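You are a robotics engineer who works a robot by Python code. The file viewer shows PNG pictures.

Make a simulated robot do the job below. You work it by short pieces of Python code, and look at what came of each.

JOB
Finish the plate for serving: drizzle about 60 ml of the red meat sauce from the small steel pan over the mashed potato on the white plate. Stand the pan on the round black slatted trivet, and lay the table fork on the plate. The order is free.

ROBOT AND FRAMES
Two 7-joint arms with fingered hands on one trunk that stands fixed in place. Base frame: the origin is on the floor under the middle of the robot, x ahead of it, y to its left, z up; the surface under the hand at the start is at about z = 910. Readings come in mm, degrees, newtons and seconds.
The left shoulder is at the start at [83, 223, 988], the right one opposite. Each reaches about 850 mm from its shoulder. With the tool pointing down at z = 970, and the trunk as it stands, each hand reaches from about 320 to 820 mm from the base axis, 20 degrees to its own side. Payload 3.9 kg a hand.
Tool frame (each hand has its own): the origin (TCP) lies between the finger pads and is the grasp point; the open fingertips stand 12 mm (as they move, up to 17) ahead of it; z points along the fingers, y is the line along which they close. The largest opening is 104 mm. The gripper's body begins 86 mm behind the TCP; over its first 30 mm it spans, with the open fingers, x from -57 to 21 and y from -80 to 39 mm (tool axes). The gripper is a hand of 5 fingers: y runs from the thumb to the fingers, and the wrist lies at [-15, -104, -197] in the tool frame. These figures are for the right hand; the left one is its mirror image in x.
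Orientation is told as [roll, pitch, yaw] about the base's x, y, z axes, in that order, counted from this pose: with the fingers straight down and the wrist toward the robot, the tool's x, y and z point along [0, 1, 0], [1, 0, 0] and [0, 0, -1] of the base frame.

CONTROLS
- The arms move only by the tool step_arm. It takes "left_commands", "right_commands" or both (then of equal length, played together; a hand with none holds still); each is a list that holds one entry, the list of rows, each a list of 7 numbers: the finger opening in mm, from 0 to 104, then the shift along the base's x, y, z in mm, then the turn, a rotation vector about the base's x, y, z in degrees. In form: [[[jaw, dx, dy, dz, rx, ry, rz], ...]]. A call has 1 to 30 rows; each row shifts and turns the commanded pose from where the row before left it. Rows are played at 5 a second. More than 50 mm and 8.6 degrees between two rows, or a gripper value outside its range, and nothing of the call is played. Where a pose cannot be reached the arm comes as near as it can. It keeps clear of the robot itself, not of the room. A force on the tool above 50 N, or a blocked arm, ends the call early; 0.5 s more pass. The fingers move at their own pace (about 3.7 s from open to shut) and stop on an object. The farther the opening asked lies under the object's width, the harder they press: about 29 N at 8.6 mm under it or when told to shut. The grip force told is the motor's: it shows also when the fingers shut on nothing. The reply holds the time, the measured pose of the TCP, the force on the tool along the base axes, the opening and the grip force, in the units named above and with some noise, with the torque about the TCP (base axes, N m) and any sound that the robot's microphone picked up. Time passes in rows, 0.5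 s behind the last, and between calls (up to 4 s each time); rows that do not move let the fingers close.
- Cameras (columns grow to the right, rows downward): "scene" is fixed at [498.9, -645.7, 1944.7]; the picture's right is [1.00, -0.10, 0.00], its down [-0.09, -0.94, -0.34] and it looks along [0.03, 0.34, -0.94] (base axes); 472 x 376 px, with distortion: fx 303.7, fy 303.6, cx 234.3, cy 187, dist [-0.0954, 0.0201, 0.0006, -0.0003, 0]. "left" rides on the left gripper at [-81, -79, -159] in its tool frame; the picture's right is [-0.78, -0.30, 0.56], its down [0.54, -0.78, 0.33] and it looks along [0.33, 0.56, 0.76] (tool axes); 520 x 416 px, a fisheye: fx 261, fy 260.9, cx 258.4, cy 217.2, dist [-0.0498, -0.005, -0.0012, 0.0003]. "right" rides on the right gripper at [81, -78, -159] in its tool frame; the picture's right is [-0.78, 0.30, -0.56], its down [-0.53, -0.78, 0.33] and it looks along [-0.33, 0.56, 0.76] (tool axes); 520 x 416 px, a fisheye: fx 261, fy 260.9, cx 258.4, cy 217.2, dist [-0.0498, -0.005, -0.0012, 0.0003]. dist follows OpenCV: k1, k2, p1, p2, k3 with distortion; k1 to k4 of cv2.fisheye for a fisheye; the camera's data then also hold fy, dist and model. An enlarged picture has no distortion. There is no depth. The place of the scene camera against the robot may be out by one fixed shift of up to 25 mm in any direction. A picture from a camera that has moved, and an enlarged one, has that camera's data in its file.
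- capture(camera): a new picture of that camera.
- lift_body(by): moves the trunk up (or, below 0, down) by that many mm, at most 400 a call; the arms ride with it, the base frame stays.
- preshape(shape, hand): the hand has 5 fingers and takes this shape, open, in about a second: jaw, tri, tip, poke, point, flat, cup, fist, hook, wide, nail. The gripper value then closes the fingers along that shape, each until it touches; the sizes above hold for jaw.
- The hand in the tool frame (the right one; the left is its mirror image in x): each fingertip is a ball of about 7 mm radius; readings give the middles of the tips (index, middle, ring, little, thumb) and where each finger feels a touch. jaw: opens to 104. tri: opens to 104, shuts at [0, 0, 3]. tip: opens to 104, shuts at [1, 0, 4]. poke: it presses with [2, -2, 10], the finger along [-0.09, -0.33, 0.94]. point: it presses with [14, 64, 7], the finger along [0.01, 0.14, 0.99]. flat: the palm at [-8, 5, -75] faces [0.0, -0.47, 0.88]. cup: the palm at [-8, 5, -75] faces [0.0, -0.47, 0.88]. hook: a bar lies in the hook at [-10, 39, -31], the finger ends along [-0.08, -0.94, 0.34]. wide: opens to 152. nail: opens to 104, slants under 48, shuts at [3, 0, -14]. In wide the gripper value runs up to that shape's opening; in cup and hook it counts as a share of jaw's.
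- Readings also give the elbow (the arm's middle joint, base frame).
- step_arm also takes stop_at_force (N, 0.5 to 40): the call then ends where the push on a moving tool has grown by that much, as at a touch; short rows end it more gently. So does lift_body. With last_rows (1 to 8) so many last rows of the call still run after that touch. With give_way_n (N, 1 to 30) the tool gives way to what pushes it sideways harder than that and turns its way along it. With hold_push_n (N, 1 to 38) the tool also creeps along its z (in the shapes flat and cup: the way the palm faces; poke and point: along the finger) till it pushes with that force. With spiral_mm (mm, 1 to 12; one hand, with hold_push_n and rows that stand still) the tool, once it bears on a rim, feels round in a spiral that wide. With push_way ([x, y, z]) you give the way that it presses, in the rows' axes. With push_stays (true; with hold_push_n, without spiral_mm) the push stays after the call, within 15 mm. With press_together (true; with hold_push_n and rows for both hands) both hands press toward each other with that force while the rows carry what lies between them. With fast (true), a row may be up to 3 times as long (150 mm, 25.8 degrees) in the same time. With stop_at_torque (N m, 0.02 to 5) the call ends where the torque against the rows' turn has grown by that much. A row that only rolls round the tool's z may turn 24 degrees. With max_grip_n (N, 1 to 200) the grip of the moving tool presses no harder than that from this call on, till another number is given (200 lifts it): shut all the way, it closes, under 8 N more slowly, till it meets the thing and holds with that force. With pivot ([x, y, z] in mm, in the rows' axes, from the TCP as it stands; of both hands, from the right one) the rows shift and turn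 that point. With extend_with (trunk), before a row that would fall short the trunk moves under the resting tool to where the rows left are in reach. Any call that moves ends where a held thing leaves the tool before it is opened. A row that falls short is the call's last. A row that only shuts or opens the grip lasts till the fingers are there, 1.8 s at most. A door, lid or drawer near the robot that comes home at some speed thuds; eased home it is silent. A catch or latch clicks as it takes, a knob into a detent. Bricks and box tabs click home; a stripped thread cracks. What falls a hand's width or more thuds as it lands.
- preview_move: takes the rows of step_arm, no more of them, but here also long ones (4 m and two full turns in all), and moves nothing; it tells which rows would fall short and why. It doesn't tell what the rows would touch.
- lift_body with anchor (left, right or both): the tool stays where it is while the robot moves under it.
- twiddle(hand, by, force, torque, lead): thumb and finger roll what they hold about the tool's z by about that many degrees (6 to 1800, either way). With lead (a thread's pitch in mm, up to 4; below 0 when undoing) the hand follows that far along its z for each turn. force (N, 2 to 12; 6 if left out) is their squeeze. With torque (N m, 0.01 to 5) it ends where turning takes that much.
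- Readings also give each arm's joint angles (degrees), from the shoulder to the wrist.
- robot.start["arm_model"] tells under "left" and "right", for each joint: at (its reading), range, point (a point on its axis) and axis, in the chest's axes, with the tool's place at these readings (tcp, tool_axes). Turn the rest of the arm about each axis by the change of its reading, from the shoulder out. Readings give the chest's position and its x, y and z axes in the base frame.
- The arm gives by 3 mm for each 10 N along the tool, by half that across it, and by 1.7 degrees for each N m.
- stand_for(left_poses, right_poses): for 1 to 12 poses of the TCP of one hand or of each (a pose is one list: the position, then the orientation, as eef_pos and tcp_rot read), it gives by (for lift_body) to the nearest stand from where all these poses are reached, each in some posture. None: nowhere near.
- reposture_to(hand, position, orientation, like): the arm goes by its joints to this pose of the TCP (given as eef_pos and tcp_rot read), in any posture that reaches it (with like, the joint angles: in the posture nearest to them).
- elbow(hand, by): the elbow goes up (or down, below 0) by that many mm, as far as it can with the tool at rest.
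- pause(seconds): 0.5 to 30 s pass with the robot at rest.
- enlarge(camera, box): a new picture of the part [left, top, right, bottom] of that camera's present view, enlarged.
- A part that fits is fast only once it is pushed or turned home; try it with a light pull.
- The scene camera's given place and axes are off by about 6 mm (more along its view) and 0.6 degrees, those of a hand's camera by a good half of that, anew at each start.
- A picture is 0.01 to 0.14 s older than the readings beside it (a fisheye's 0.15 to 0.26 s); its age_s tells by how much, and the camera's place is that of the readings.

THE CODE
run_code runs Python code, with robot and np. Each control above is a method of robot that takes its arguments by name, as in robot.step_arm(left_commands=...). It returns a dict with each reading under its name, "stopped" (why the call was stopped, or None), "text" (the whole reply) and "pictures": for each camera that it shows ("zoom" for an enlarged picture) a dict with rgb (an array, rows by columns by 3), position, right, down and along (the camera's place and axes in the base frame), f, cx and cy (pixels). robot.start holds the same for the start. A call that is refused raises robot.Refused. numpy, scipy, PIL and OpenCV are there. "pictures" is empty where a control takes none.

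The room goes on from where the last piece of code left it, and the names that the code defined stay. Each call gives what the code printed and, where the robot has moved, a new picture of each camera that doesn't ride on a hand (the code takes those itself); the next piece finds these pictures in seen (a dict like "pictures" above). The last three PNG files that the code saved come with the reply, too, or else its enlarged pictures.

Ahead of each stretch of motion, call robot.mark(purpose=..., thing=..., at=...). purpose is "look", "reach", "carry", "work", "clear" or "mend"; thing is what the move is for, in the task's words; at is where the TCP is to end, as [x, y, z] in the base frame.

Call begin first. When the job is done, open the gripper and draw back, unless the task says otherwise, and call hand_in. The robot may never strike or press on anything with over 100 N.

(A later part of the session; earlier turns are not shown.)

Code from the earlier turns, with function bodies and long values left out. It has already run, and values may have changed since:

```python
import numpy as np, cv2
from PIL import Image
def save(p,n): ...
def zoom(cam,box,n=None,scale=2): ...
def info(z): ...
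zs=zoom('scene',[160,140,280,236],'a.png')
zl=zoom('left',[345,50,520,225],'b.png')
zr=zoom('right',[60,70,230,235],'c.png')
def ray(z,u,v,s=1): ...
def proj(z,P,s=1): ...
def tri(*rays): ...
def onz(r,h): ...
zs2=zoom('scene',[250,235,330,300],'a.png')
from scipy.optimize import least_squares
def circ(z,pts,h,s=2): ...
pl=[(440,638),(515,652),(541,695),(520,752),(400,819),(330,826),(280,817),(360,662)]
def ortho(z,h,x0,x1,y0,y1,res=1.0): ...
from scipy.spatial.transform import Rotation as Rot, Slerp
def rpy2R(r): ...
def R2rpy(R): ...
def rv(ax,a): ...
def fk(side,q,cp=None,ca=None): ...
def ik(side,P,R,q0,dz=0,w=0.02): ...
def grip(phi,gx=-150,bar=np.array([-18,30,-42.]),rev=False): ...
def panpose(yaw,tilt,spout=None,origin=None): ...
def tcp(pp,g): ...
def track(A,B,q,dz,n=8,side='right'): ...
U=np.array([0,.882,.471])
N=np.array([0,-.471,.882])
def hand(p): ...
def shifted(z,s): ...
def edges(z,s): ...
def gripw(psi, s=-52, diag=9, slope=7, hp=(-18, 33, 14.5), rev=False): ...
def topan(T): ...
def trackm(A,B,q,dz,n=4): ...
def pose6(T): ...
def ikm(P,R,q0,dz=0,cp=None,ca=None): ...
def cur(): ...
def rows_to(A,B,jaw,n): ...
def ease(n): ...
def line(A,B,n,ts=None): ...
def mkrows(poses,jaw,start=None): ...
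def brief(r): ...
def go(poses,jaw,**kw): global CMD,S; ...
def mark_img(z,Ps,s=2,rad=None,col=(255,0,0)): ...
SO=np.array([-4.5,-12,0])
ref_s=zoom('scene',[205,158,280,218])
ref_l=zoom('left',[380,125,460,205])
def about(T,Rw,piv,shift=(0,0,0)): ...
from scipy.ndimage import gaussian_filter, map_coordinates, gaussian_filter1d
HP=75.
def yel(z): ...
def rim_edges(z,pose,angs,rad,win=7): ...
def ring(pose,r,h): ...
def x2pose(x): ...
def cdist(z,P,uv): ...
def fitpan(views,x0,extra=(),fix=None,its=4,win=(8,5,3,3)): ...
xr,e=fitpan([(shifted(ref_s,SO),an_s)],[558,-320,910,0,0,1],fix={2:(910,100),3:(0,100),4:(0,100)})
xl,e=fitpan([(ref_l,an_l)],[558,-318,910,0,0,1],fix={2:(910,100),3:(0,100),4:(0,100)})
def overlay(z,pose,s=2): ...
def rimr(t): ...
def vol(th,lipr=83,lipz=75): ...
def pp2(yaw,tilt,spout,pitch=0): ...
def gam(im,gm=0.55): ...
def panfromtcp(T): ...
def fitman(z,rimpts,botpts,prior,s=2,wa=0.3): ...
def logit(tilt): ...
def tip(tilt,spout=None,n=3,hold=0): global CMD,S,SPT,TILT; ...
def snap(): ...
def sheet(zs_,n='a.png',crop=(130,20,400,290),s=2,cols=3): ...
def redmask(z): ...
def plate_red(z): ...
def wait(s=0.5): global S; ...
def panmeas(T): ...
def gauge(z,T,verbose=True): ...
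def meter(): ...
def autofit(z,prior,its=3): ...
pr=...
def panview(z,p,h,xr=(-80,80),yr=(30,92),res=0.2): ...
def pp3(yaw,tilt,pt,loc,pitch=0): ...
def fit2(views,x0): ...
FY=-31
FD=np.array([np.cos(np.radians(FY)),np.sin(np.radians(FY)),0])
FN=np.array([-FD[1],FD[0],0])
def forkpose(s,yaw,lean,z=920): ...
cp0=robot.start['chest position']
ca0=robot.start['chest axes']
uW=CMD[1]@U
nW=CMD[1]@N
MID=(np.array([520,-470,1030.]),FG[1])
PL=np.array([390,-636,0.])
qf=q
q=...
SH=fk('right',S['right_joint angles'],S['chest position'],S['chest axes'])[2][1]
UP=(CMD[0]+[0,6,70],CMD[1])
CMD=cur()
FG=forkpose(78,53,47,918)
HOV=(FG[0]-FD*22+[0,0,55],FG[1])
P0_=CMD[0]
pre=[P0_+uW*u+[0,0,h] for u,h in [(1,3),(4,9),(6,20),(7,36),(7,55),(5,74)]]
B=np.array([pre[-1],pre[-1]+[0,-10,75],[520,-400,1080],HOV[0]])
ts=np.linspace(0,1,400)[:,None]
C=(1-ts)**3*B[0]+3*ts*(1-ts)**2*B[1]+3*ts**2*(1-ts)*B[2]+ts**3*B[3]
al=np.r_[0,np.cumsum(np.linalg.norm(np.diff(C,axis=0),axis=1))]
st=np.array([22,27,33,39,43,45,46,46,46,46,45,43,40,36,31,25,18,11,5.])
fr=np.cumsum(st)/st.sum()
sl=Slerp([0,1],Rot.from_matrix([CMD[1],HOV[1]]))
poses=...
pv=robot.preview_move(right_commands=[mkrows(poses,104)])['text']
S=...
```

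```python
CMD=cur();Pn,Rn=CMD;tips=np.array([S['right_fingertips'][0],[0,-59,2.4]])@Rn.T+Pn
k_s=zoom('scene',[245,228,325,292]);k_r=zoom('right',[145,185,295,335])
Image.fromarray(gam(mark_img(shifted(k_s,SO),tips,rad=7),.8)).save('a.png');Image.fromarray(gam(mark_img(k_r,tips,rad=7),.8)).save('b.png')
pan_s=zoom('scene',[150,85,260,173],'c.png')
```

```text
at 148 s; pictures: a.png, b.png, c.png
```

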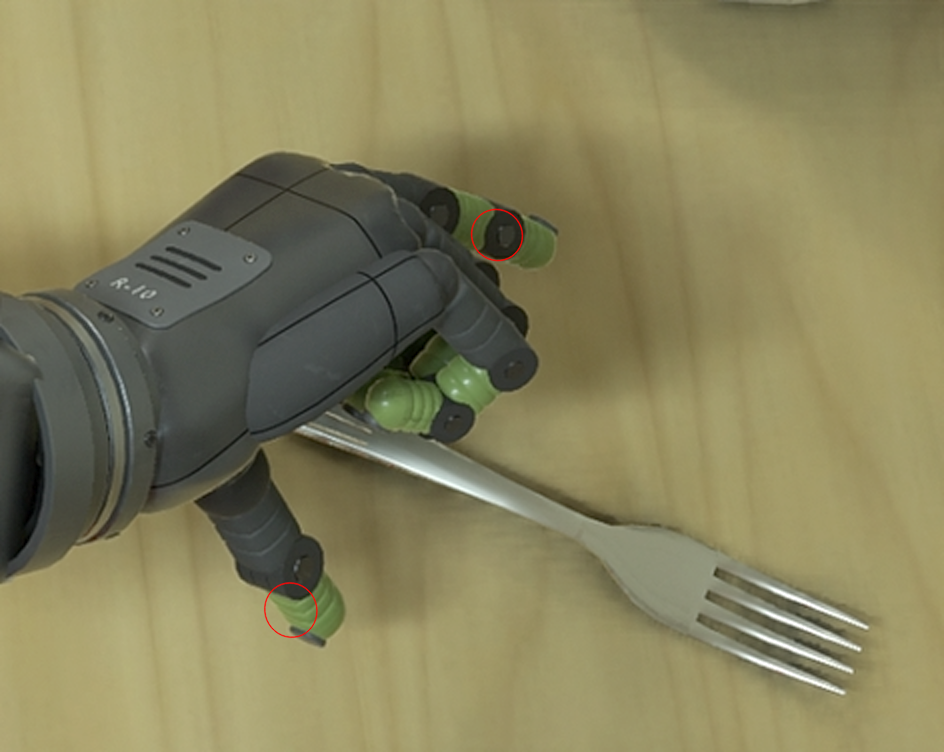

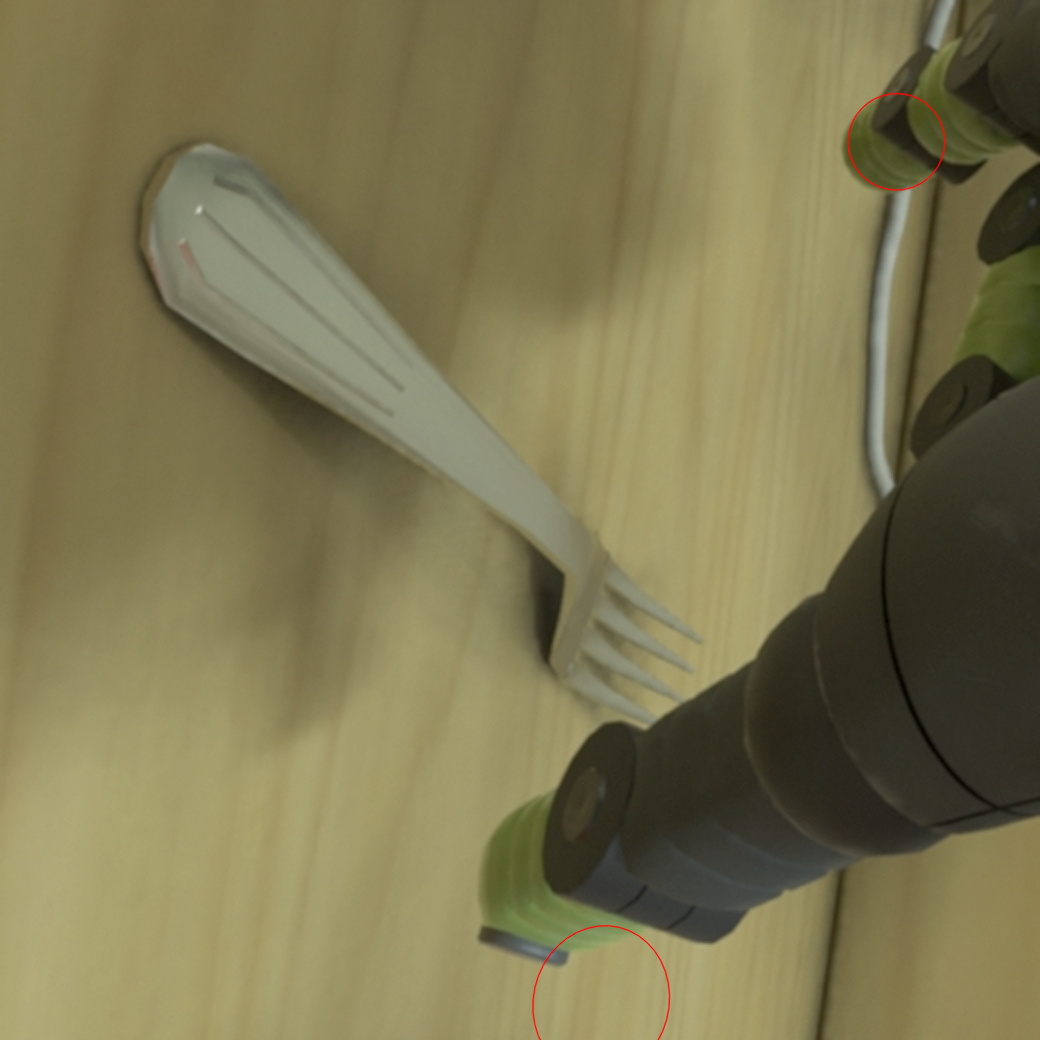

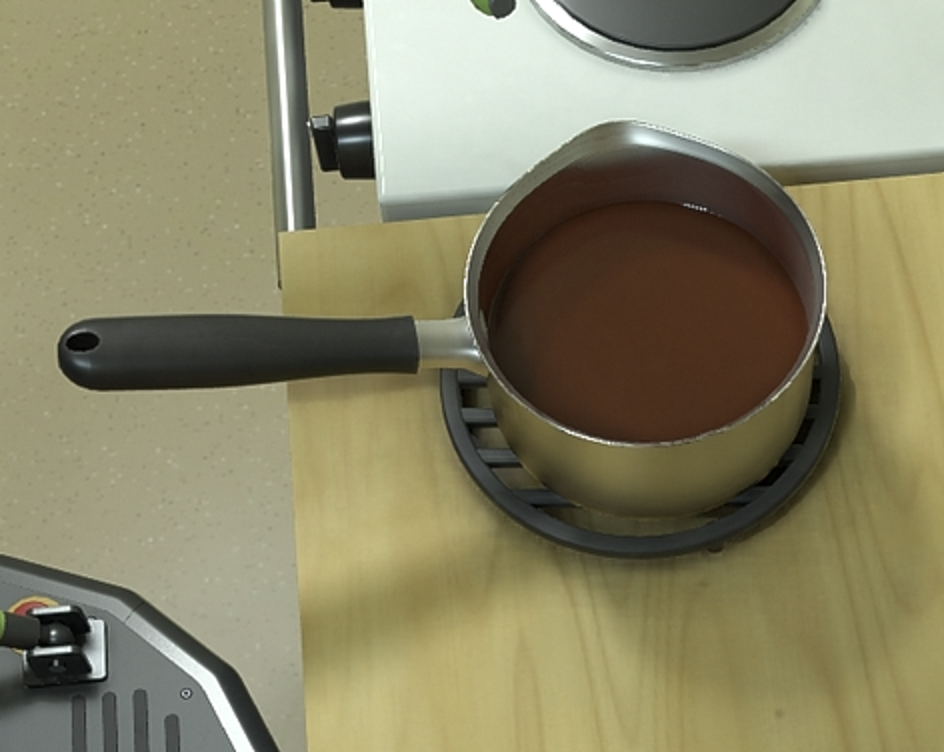

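```python
tips=np.array([S['right_fingertips'][0],S['right_fingertips'][4]])@Rn.T+Pn
o1=tips[0]-onz(ray(k_s,532,244,2),tips[0][2]);o2=tips[1]-onz(ray(k_s,320,612,2),tips[1][2]);print(o1,o2,proj(k_r,tips,2));SO2=(o1+o2)/2
zz=shifted(zs2,SO2);FP={}
for nm,a1,a2 in [('end',(152,277),(162,180)),('g0',(175,284),(200,210)),('g1',(315,345),(402,388)),('g1b',(311,356),(393,414)),('neck',(520,438),(578,548)),('t1',(802,537),(704,642)),('t2',(795,558),(694,672)),('root',(637,527),(580,660))]:
    FP[nm],e=tri(ray(zz,*a1,2),ray(k_r,*a2,2));print(nm,FP[nm],e,round(np.linalg.norm((FP[nm]-FP['end'])[:2]),1))
d=FP['neck']-FP['g0'];FY=np.degrees(np.arctan2(d[1],d[0]));FD=np.array([np.cos(np.radians(FY)),np.sin(np.radians(FY)),0]);FN=np.array([-FD[1],FD[0],0]);FE=FP['end'];print(FY)
# side view of the fork on its own vertical plane
Sg,Zg=np.meshgrid(np.arange(-10,200,0.2),np.arange(945,885,-0.2));P=np.c_[FE[0]+FD[0]*Sg.ravel(),FE[1]+FD[1]*Sg.ravel(),Zg.ravel()];uv=proj(k_r,P).astype(np.float32)
im=cv2.remap(k_r['rgb'],uv[:,0].reshape(Sg.shape),uv[:,1].reshape(Sg.shape),cv2.INTER_CUBIC);im[25::50,::5]=(255,0,0);im[::5,50::100]=(0,0,255);Image.fromarray(im).save('a.png')
def level(z,rimp,sp,hr):
    z=shifted(z,SO);c=circ(z,rimp,hr);out=[]
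    for h in np.arange(hr-52,hr-35,0.25):
        P=np.array([ray(z,u,v,2)[0]+ray(z,u,v,2)[1]*(h-z['position'][2])/ray(z,u,v,2)[1][2] for u,v in sp]);out.append((hr-h,np.linalg.norm(P[:,:2]-c[:2],axis=1).mean()/c[2]))
    out=np.array(out);return c,np.interp(71.3/77.4,out[::-1,1],out[::-1,0])
print(level(zs,[(468,370),(826,375),(650,544),(520,492),(780,488),(805,295),(488,295)],[(570,273),(640,255),(700,264)],985))
print(level(pan_s,[(464,290),(828,285),(645,446),(520,400),(770,402),(802,212),(490,212)],[(575,215),(640,202),(697,207)],1005))
```

```text
[-14.04  -8.43  -0.03] [-13.1   -3.17  -0.05] [[895.92 141.38]
 [552.54 909.4 ]]
end [ 589.3 -546.6  915.5] [0.0, 0.0] 0.0
g0 [ 595.8 -549.4  915.4] [0.2, 0.2] 7.1
g1 [ 634.  -571.2  919.4] [0.2, 0.2] 51.0
g1b [ 632.4 -574.2  919.6] [0.2, 0.2] 51.2
neck [ 689.2 -602.6  922.7] [0.4, 0.4] 114.5
t1 [ 765.8 -637.7  921.3] [0.2, 0.2] 198.6
t2 [ 762.7 -643.3  921.1] [0.1, 0.1] 198.5
root [ 720.7 -630.8  912.9] [0.4, 0.4] 156.1
-29.665542626885767
(array([ 554.4, -316.1,   77.4,    0.2]), np.float64(42.045547538946686))
(array([520.1, -51.9,  77.5,   0.5]), np.float64(41.24444498384814))
at 148 s; pictures: a.png
```

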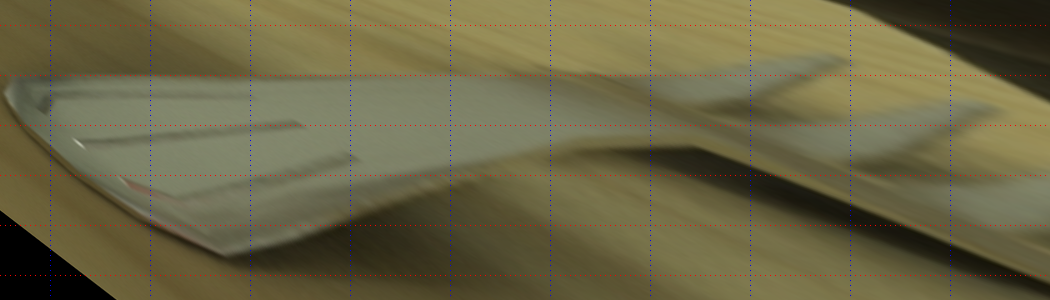

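```python
aft_s=zoom('scene',[192,92,260,148]);aft_l=zoom('left',[280,275,380,375])
fx=lambda z0:{2:(z0,100),3:(0,100),4:(0,100)}
def fitrim(z,x0,angs):
    # bright rim line, pan level
    im=gaussian_filter(z['rgb'][...,2].astype(float),0.6);x=np.array(x0,float)
    for w in (5,3,2):
        p=x2pose(x);uv=[]
        for an in angs:
            t=np.radians(an);rr=np.arange(-w,w,0.05)+76.3;q=proj(z,p[0]+np.c_[rr*np.cos(t),rr*np.sin(t),np.full(len(rr),HP)]@p[1].T)
            uv.append(q[np.argmin(gaussian_filter1d(map_coordinates(im,[q[:,1],q[:,0]],order=1,mode='nearest'),8,order=2,mode='nearest'))])
        uv=np.array(uv);s=least_squares(lambda y:cdist(z,ring(x2pose(np.r_[y,x[2:]]),76.3,HP),uv),x[:2],loss='cauchy',f_scale=0.7);x[:2]=s.x
    return x
def unwrap(z,x,r=71):
    A,Hh=np.meshgrid(np.radians(np.arange(-180,180,0.25)),np.arange(80,10,-0.25))
    P=np.c_[x[0]+r*np.cos(A.ravel()),x[1]+r*np.sin(A.ravel()),x[2]+Hh.ravel()];uv=proj(z,P).astype(np.float32)
    im=cv2.remap(z['rgb'],uv[:,0].reshape(A.shape),uv[:,1].reshape(A.shape),cv2.INTER_CUBIC);im=np.clip(im.astype(float)*2,0,255).astype(np.uint8);im[::40,::6]=(0,255,0);return im
rows=[]
for z,x0 in [(shifted(ref_s,SO),xr),(shifted(aft_s,SO),[520,-52,930,0,0,8]),(ref_l,xl),(aft_l,[521,-50,930,0,0,8])]:
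    x=fitrim(z,x0,list(range(-160,50,4))+list(range(135,165,4)));print(x);rows.append(unwrap(z,x))
Image.fromarray(np.vstack(rows)).save('a.png')
Image.fromarray(gam(aft_s['rgb'],.7)).resize((944,752),Image.BICUBIC).save('b.png');Image.fromarray(gam(aft_l['rgb'],.7)).resize((1040,1040),Image.BICUBIC).save('c.png')
```

```text
[ 557.62 -321.43  910.     -0.      0.      2.  ]
[520.36 -52.66 930.     0.     0.     8.  ]
[ 552.62 -317.69  910.      0.      0.      1.21]
[518.4  -50.11 930.     0.     0.     8.  ]
at 148 s; pictures: a.png, b.png, c.png
```

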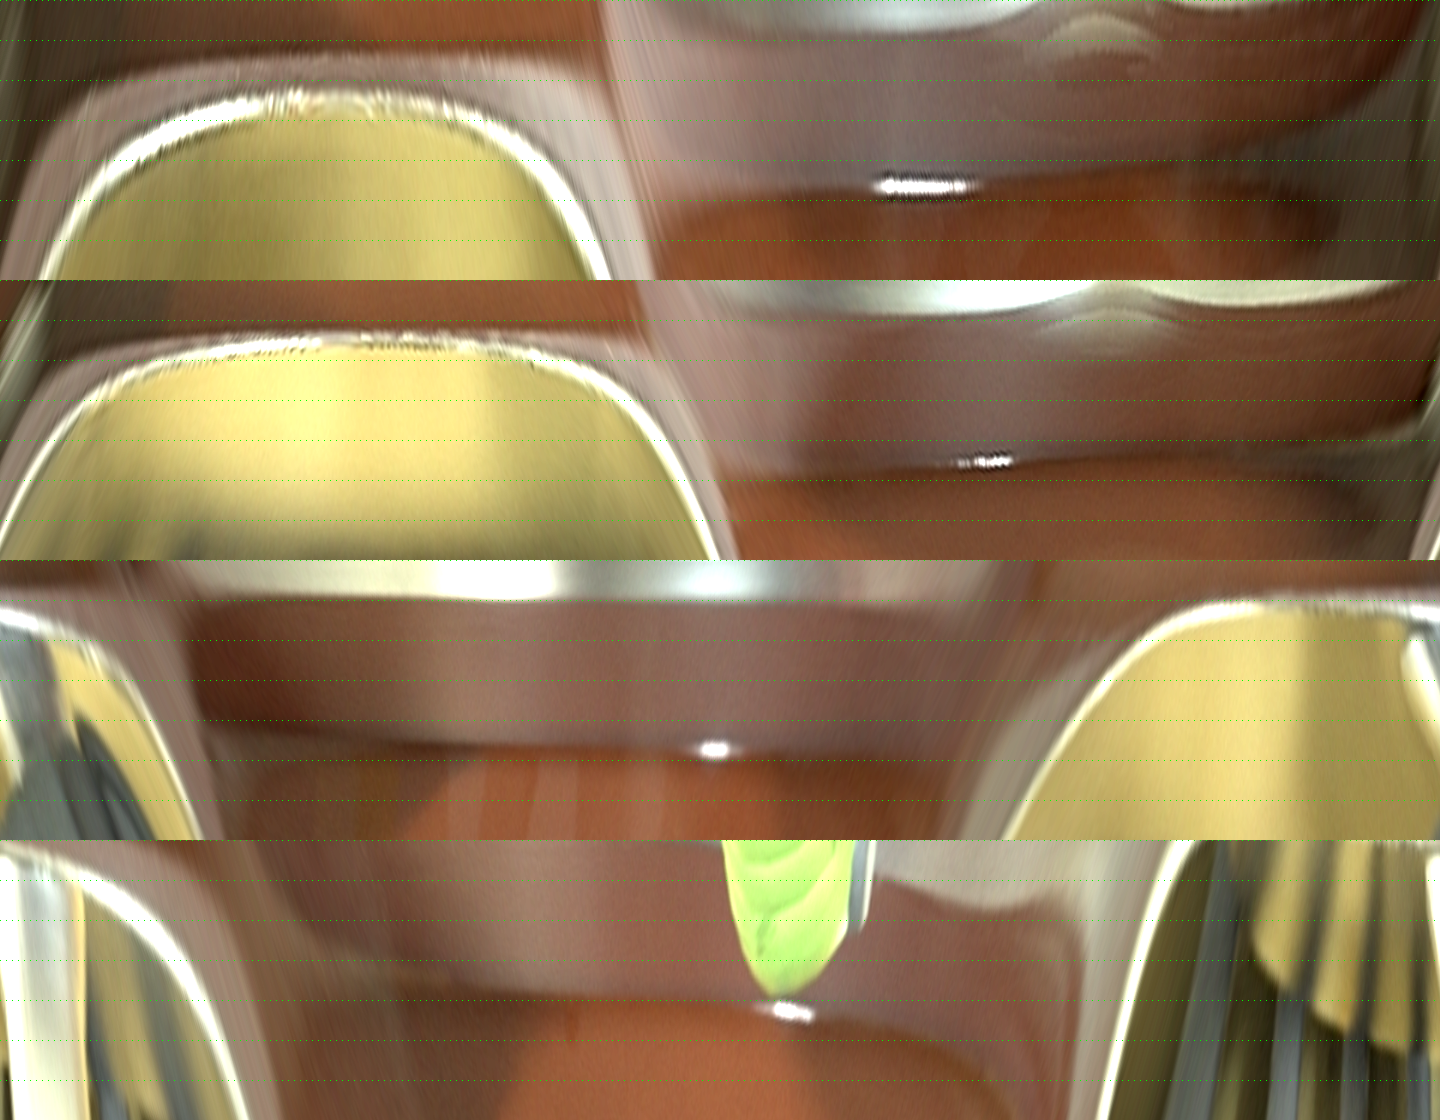

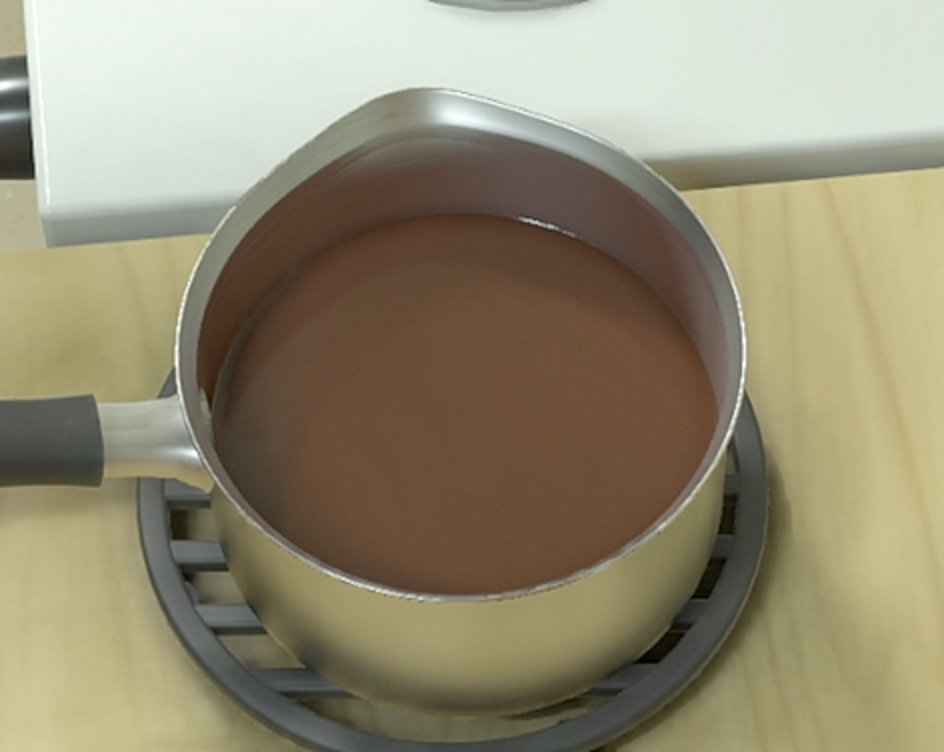

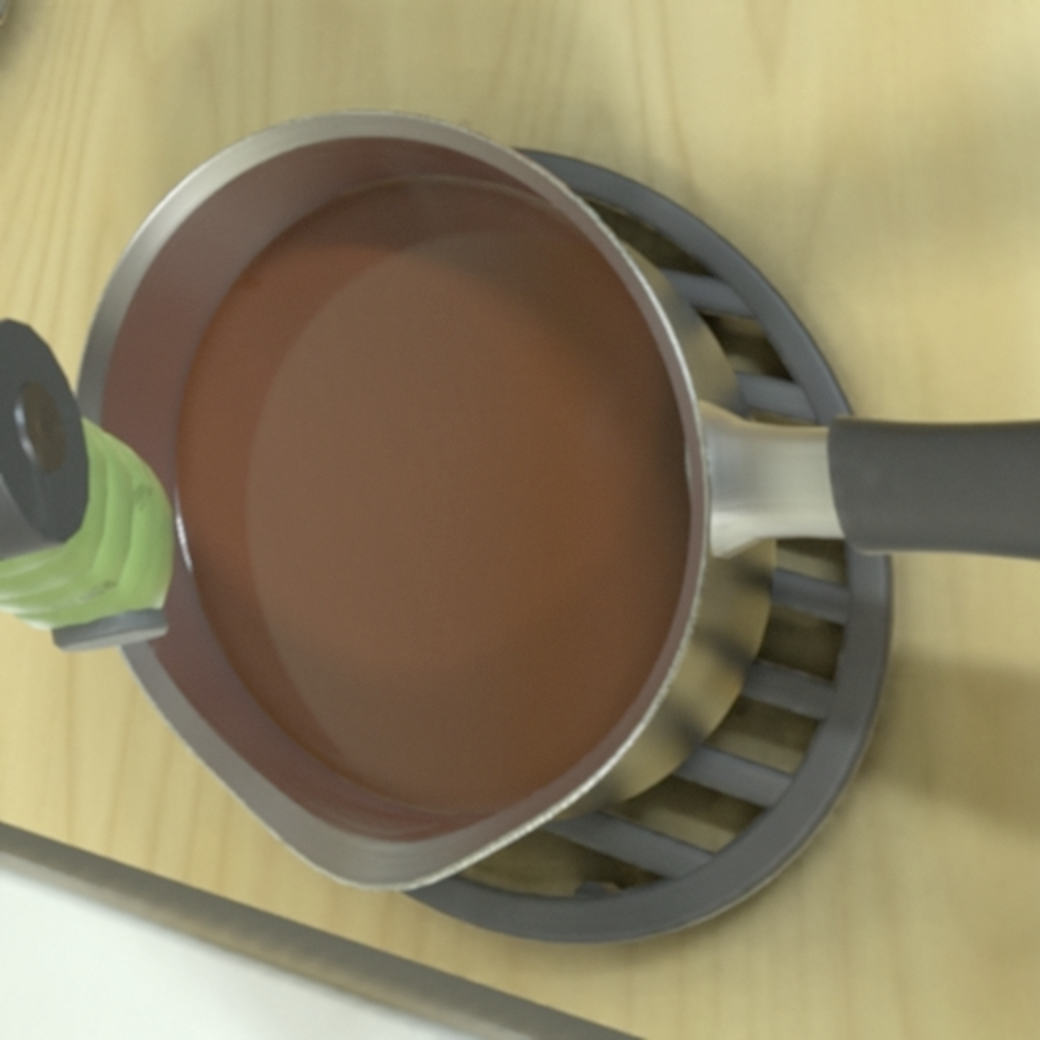

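```python
rl=[(370,110),(240,143),(150,222),(90,335),(480,135),(590,215),(670,340),(708,470),(690,620),(630,745),(160,710)]
sl_=[(420,178),(330,203),(250,265),(200,345),(178,440),(182,540),(215,655),(280,750),(370,803),(450,815)]
cl=[(370,137),(260,165),(170,245),(115,345),(102,420),(470,163),(190,705)]
rs=[(177,365),(745,360),(465,598),(260,535),(670,530),(715,250),(207,252),(650,180)]
sa=[(222,375),(250,312),(310,255),(400,218),(460,214),(545,226),(620,268),(680,333),(712,405)]
for h in (1000,1005): print('rim',h,circ(aft_l,rl,h),circ(shifted(aft_s,SO),rs,h))
for h in (995,998): print('crease',h,circ(aft_l,cl,h))
for h in (950,955,960,965): print('sauce',h,circ(aft_l,sl_,h),circ(shifted(aft_s,SO),sa,h))
c=circ(aft_l,rl,1003);rows=[unwrap(aft_l,[c[0],c[1],928],71*c[2]/76.3)]
for z,pts in ((zl,pl),(zr,pr if isinstance(pr,list) else [(965,590),(940,500),(870,435),(930,660),(850,682),(770,668),(660,592),(630,545)])):
    c=circ(z,pts,982);print(c);rows.append(unwrap(z,[c[0],c[1],907],71))
rows.append(unwrap(shifted(zs,SO),[554.4,-316.1,910]))
Image.fromarray(np.vstack(rows)).save('a.png');zoom('scene',[160,255,250,330],'b.png')
```

```text
rim 1000 [525.8 -55.3  76.4   0.4] [519.9 -50.7  77.2   0.9]
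rim 1005 [523.6 -55.   75.6   0.4] [519.7 -53.9  76.8   0.9]
crease 995 [525.9 -54.7  71.3   0.5]
crease 998 [524.7 -54.6  70.7   0.5]
sauce 950 [528.  -52.8  72.4   1.3] [518.6 -42.2  71.3   0.8]
sauce 955 [526.  -52.6  71.7   1.3] [518.4 -45.3  70.9   0.8]
sauce 960 [524.  -52.4  70.9   1.2] [518.3 -48.4  70.5   0.8]
sauce 965 [522.  -52.2  70.1   1.2] [518.2 -51.5  70.2   0.8]
[ 552.2 -314.7   77.3    1.6]
[ 553.7 -316.6   76.6    1. ]
at 148 s; pictures: a.png, b.png
```

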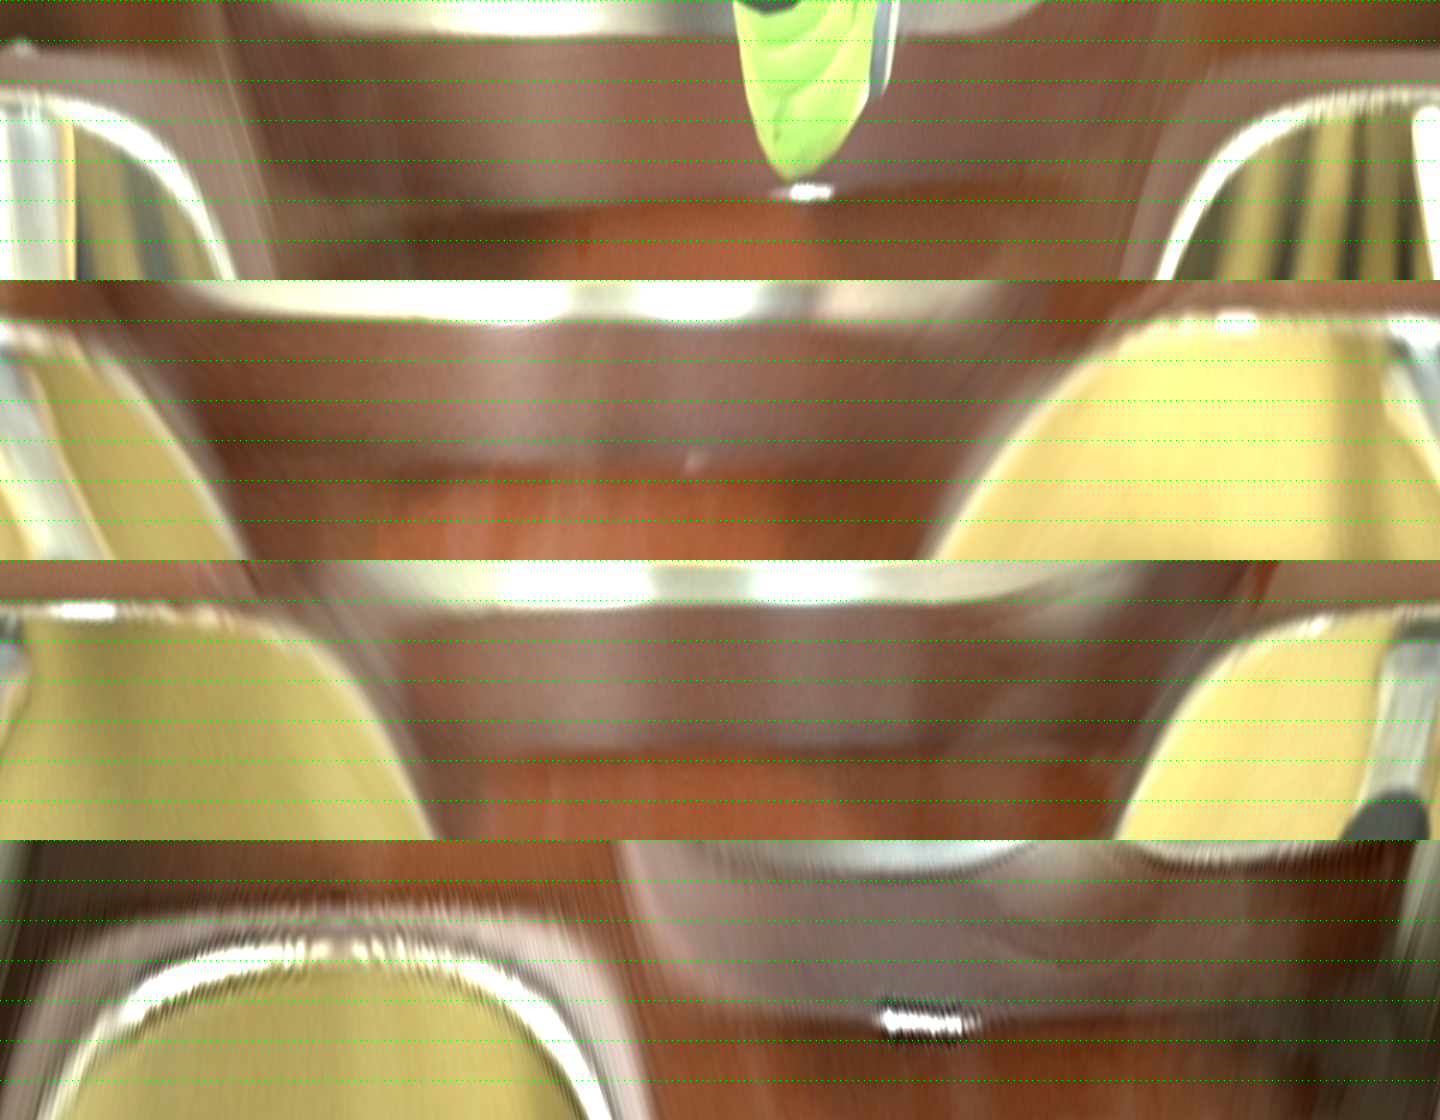

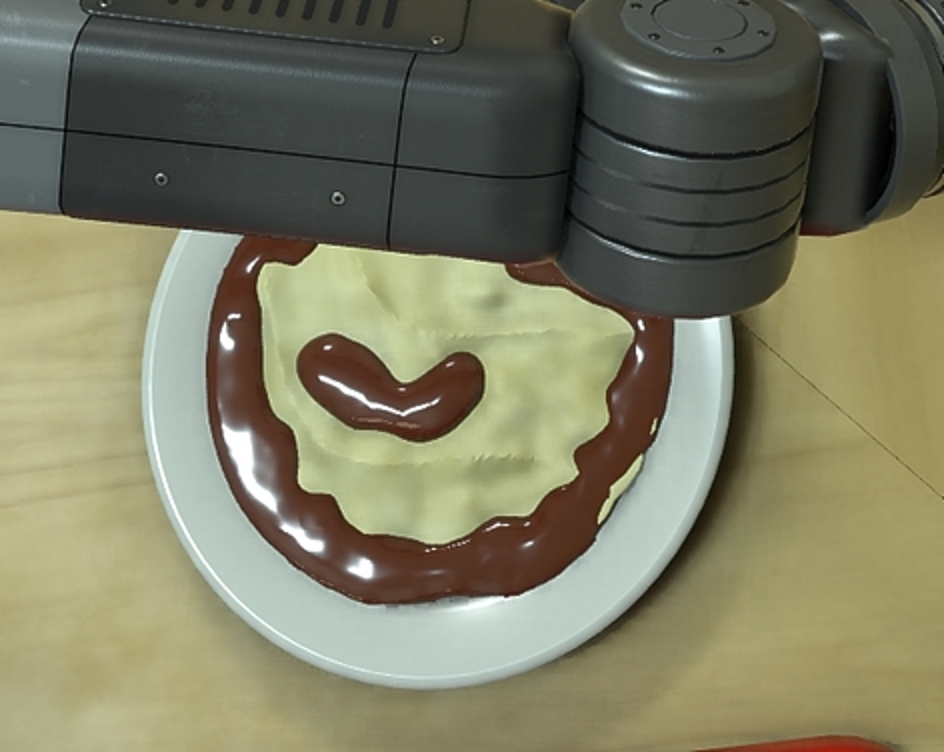

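```python
Rf=forkpose(0,55,47)[1];GP=np.r_[(FP['g1']+FD*(84-51))[:2],920.3]
FG=(GP-Rf@np.array([1.5,0.5,3.8])+[0,0,0.5],Rf);print(FG[0])
ts=np.cumsum([3,4,5,5,5,5,5,5,4,4,3,2.5,2,1.5]);ts/=ts[-1]
poses=line(CMD,FG,0,ts);pv=robot.preview_move(right_commands=[mkrows(poses,32)])['text'];print(pv[:200])
if pv.startswith('every row'):
    robot.mark(purpose='reach',thing='table fork',at=[float(v) for v in FG[0]])
    go(poses,32,stop_at_force=2.5)
    Pn,Rn=cur();tips=np.array([S['right_fingertips'][0],S['right_fingertips'][4]])@Rn.T+Pn;print(tips,(tips-GP)@np.array([FD,FN,[0,0,1]]).T)
    k_s=zoom('scene',[252,235,327,295]);k_r=zoom('right',[190,205,310,325])
    Image.fromarray(gam(mark_img(shifted(k_s,SO2),tips,rad=7),.8)).save('a.png');Image.fromarray(gam(mark_img(k_r,tips,rad=7),.8)).save('b.png')
```

```text
[ 660.95 -586.94  924.49]
every row is in reach
right fingertips at the last pose, as now bent (base frame): [[696.0, -539.0, 923.0], [636.0, -574.0, 962.0], [638.0, -580.0, 979.0], [640.0, -582.0, 992.0], [625.0, -633.0, 918.
time_s: 151.0
right_eef_pos: [660.4, -587.5, 924.5]
right_tcp_rot: [-47.2, -0.1, 55.0]
right_contact_force: [0.3, 0.0, 0.0]
right_ft_torque: [0.01, -0.02, 0.02]
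right_gripper_width: 28.9
right_gripper_force: 0.1
right_shape: tip
right_fingertips: [[0.5, 23.1, 3.3], [-9.1, -3.7, -47.6], [-25.1, -7.4, -55.9], [-37.6, -8.9, -61.7], [-0.3, -24.0, 3.2]]
right_joint angles: [65.1, 50.7, -58.3, 32.2, 118.0, -39.2, -118.6]
right_elbow: [217.5, -467.0, 1121.4]
right joints allow a turn about the tool's z of: [180.0, -10.0]
chest position: [-22.8, -2.9, 1206.7]
stopped None | aim [ 660.95 -586.94  924.49  -47.      0.     55.  ]
[[ 675.36 -569.77  921.93]
 [ 648.73 -608.62  922.5 ]] [[  2.23  21.71   1.63]
 [ -1.68 -25.23   2.2 ]]
at 151 s; pictures: scene, a.png, b.png
```

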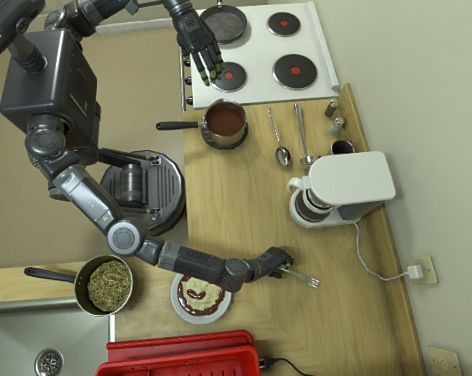

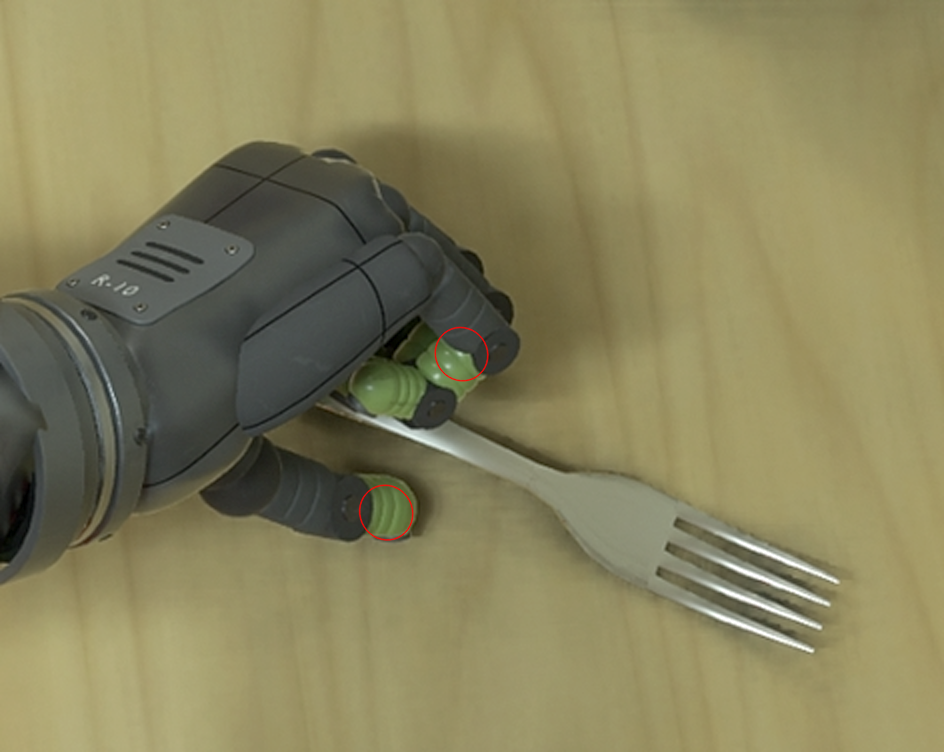

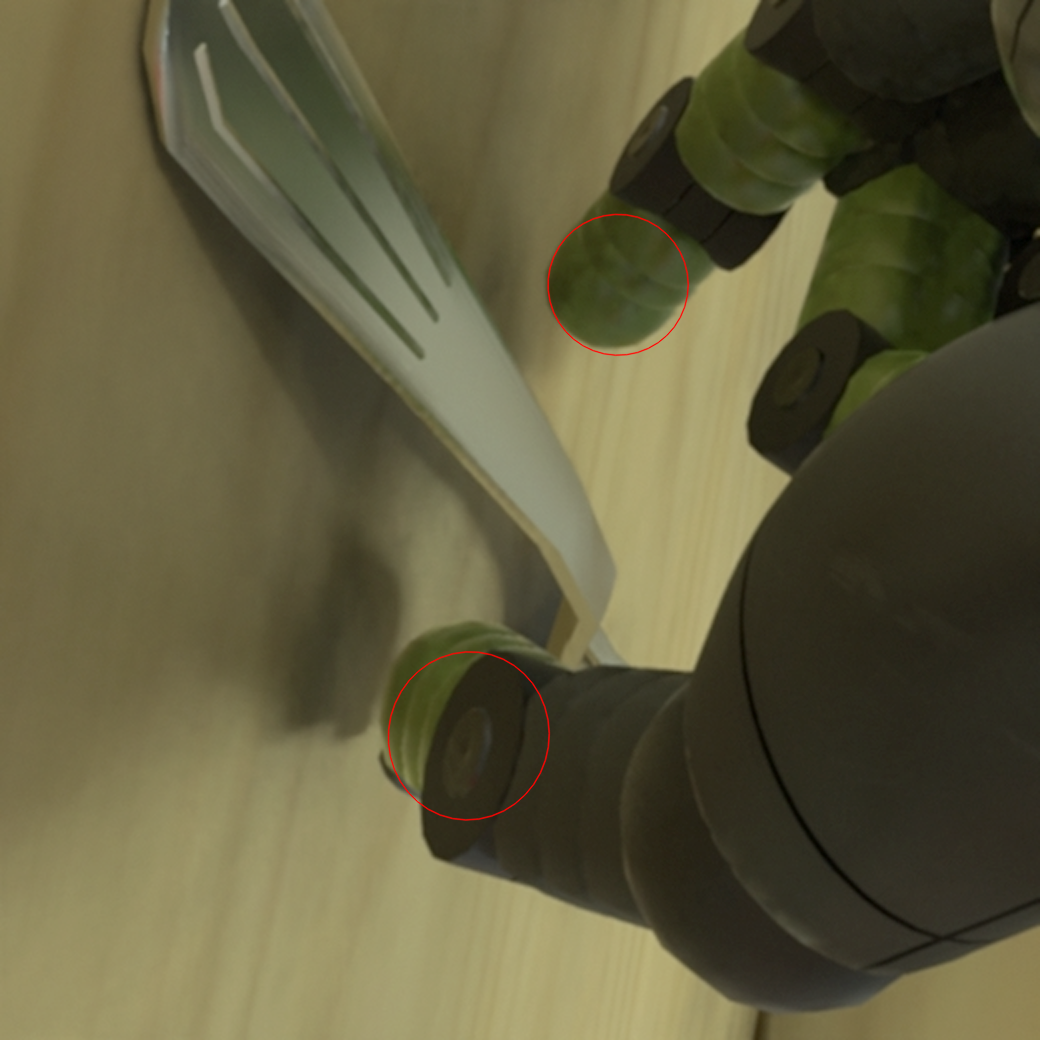

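```python
for nm,a1,a2 in [('g1',(315,345),(437,320)),('g1b',(311,356),(423,358))]: print(nm,tri(ray(zz,*a1,2),ray(k_r,*a2,2)),FP[nm])
e1=onz(ray(zz,350,383,2),919);e2=onz(ray(zz,490,437,2),921);nrm=np.cross(e2-e1,[0,0,1]);
for uv in [(420,410),(480,475),(545,548),(590,625)]:
    o,d=ray(k_r,*uv,2);P=o+d*((e1-o)@nrm)/(d@nrm);print(P,(P-GP)@np.array([FD,FN,[0,0,1]]).T)
e1=onz(ray(zz,370,346,2),920);e2=onz(ray(zz,500,416,2),922);nrm=np.cross(e2-e1,[0,0,1]);
for uv in [(500,340),(550,422),(590,505)]:
    o,d=ray(k_r,*uv,2);P=o+d*((e1-o)@nrm)/(d@nrm);print('far',P,(P-GP)@np.array([FD,FN,[0,0,1]]).T)
```

```text
g1 (array([ 634.2, -571.5,  918.2]), [0.6, 0.6]) [ 634.  -571.2  919.4]
g1b (array([ 632.5, -574.5,  918.1]), [0.6, 0.6]) [ 632.4 -574.2  919.6]
[ 637.69 -580.13  916.77] [-25.38  -5.93  -3.53]
[ 650.88 -586.76  918.8 ] [-10.63  -5.17  -1.5 ]
[ 668.31 -595.52  921.16] [ 8.85 -4.15  0.86]
[ 692.72 -607.79  921.05] [36.14 -2.73  0.75]
far [ 653.1  -574.94  917.77] [-14.55   6.2   -2.53]
far [ 664.93 -583.02  920.41] [-0.27  5.04  0.11]
far [ 678.87 -592.53  922.2 ] [16.54  3.68  1.9 ]
at 151 s; pictures: none, as the robot has not moved
```

```python
T=(CMD[0]+FN*1.5+[0,0,-2.3],CMD[1])
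go([T,T,T],0,max_grip_n=14)
k1_=zoom('right',[190,205,310,325],'a.png');Tfork=cur()
if S['right_gripper_width']>3:
    robot.mark(purpose='carry',thing='table fork',at=[410,-572,935])
    go(line(CMD,(CMD[0]-FD*6+[0,0,30],CMD[1]),5),0)
k_r=zoom('right',[175,185,325,335],'b.png');k_s=zoom('scene',[252,235,327,295],'c.png')
```

```text
time_s: 152.1
right_eef_pos: [661.6, -584.9, 921.4]
right_tcp_rot: [-47.2, -0.1, 55.0]
right_contact_force: [-0.4, 0.1, 1.0]
right_mean force: [0.33, 0.09, 0.63]
right_ft_torque: [0.02, -0.01, 0.03]
right_gripper_width: 0.2
right_gripper_force: 7.9
right_shape: tip
right_fingertips: [[1.4, 7.9, 5.0], [-9.1, -3.7, -47.6], [-25.1, -7.4, -55.9], [-37.6, -8.9, -61.7], [-0.1, -12.0, 3.6]]
right_touch: [[1.7, 6.6, 7.4], -, -, -, [-0.6, -6.3, 1.4]]
right_joint angles: [64.9, 50.2, -58.0, 31.8, 118.1, -39.0, -119.0]
right_elbow: [217.8, -461.9, 1118.6]
right joints allow a turn about the tool's z of: [180.0, -10.0]
chest position: [-22.9, -2.6, 1206.7]
stopped None | aim [ 661.69 -585.63  922.19  -47.      0.     55.  ]
at 152 s; pictures: scene, a.png, b.png, c.png
```

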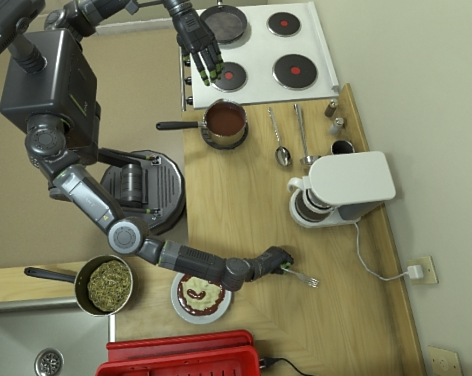

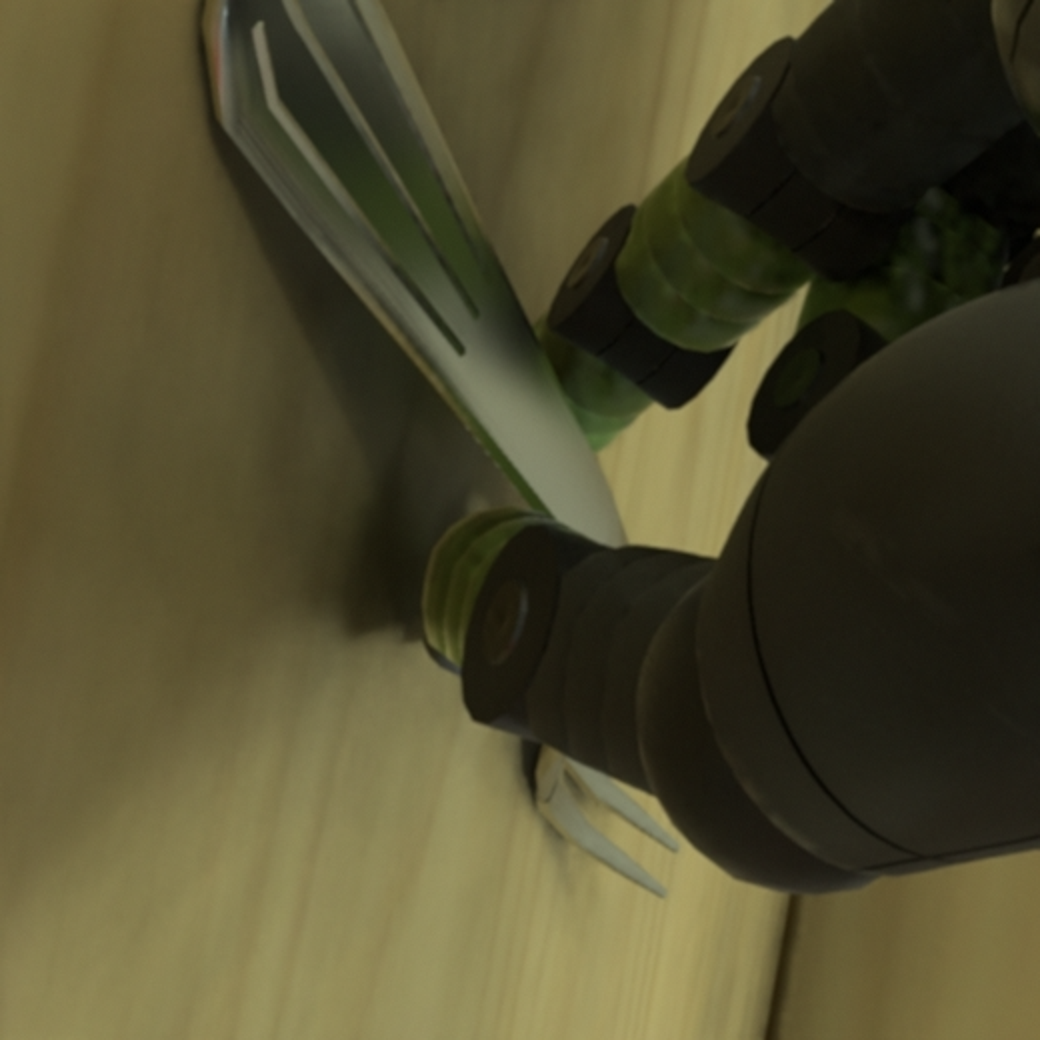

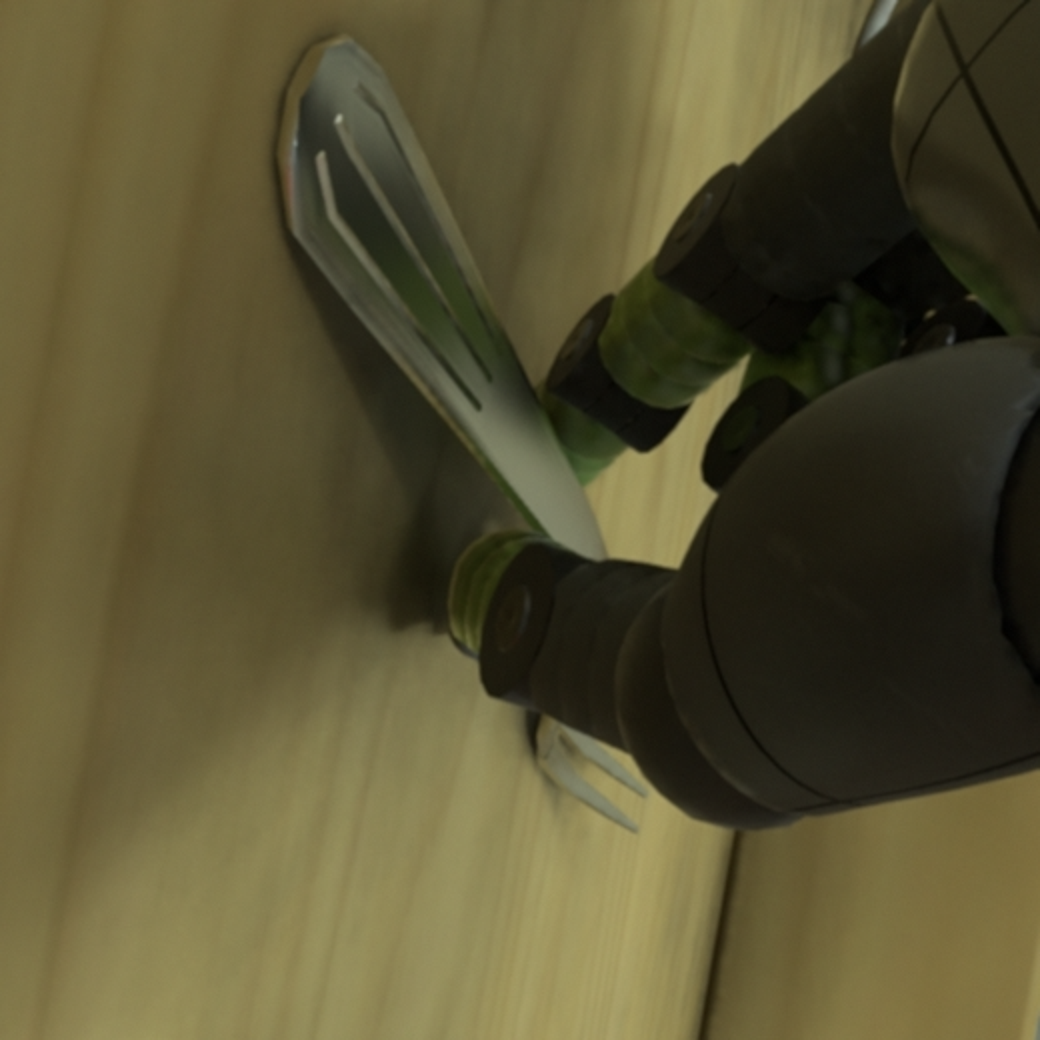

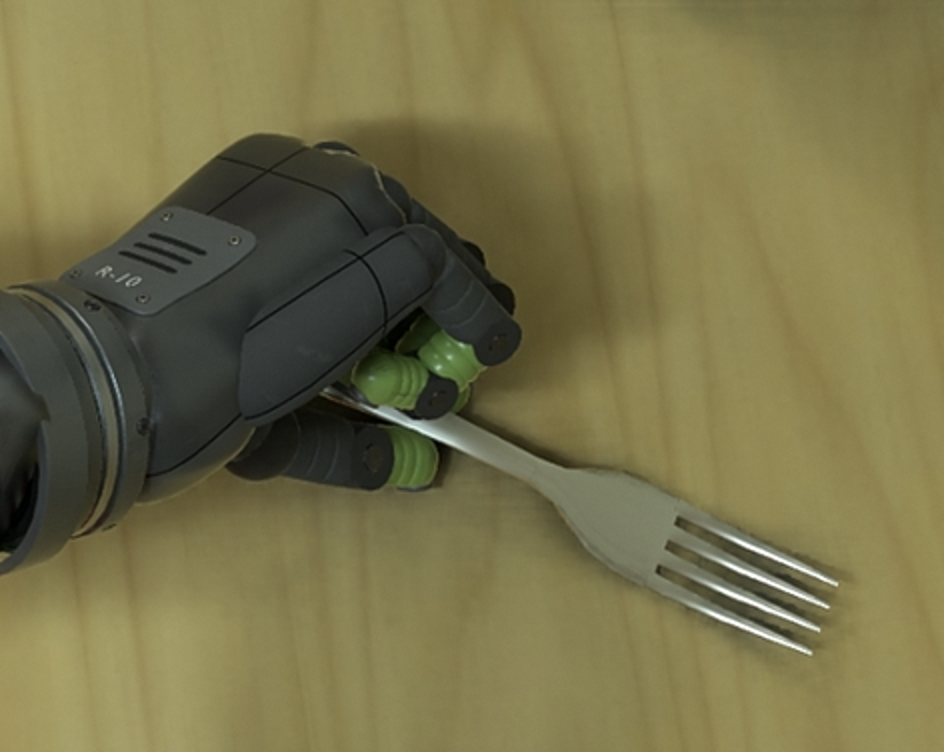

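```python
robot.mark(purpose='carry',thing='table fork',at=[410,-572,935])
go(line(CMD,(CMD[0]-FD*6+[0,0,30],CMD[1]),6),0)
k_r=zoom('right',[175,185,325,335],'b.png');k_s=zoom('scene',[252,235,327,295],'c.png');k_l=zoom('left',[270,110,345,185],'a.png')
```

```text
time_s: 153.9
right_eef_pos: [657.5, -583.0, 951.8]
right_tcp_rot: [-47.1, 0.0, 55.2]
right_contact_force: [0.9, -0.5, -0.2]
right_ft_torque: [0.0, -0.01, -0.01]
right_gripper_width: 0.2
right_gripper_force: 6.0
right_shape: tip
right_fingertips: [[2.7, 1.6, 3.8], [-8.5, -2.9, -59.3], [-24.6, -4.2, -66.0], [-36.6, -4.6, -69.8], [-0.1, -7.3, 2.2]]
right_joint angles: [66.2, 55.0, -60.3, 40.6, 114.0, -38.4, -110.3]
right_elbow: [200.4, -483.0, 1129.0]
right joints allow a turn about the tool's z of: [190.0, -20.0]
chest position: [-22.9, -3.0, 1206.7]
stopped None | aim [ 656.48 -582.66  952.19  -47.      0.     55.  ]
at 154 s; pictures: scene, b.png, c.png, a.png
```

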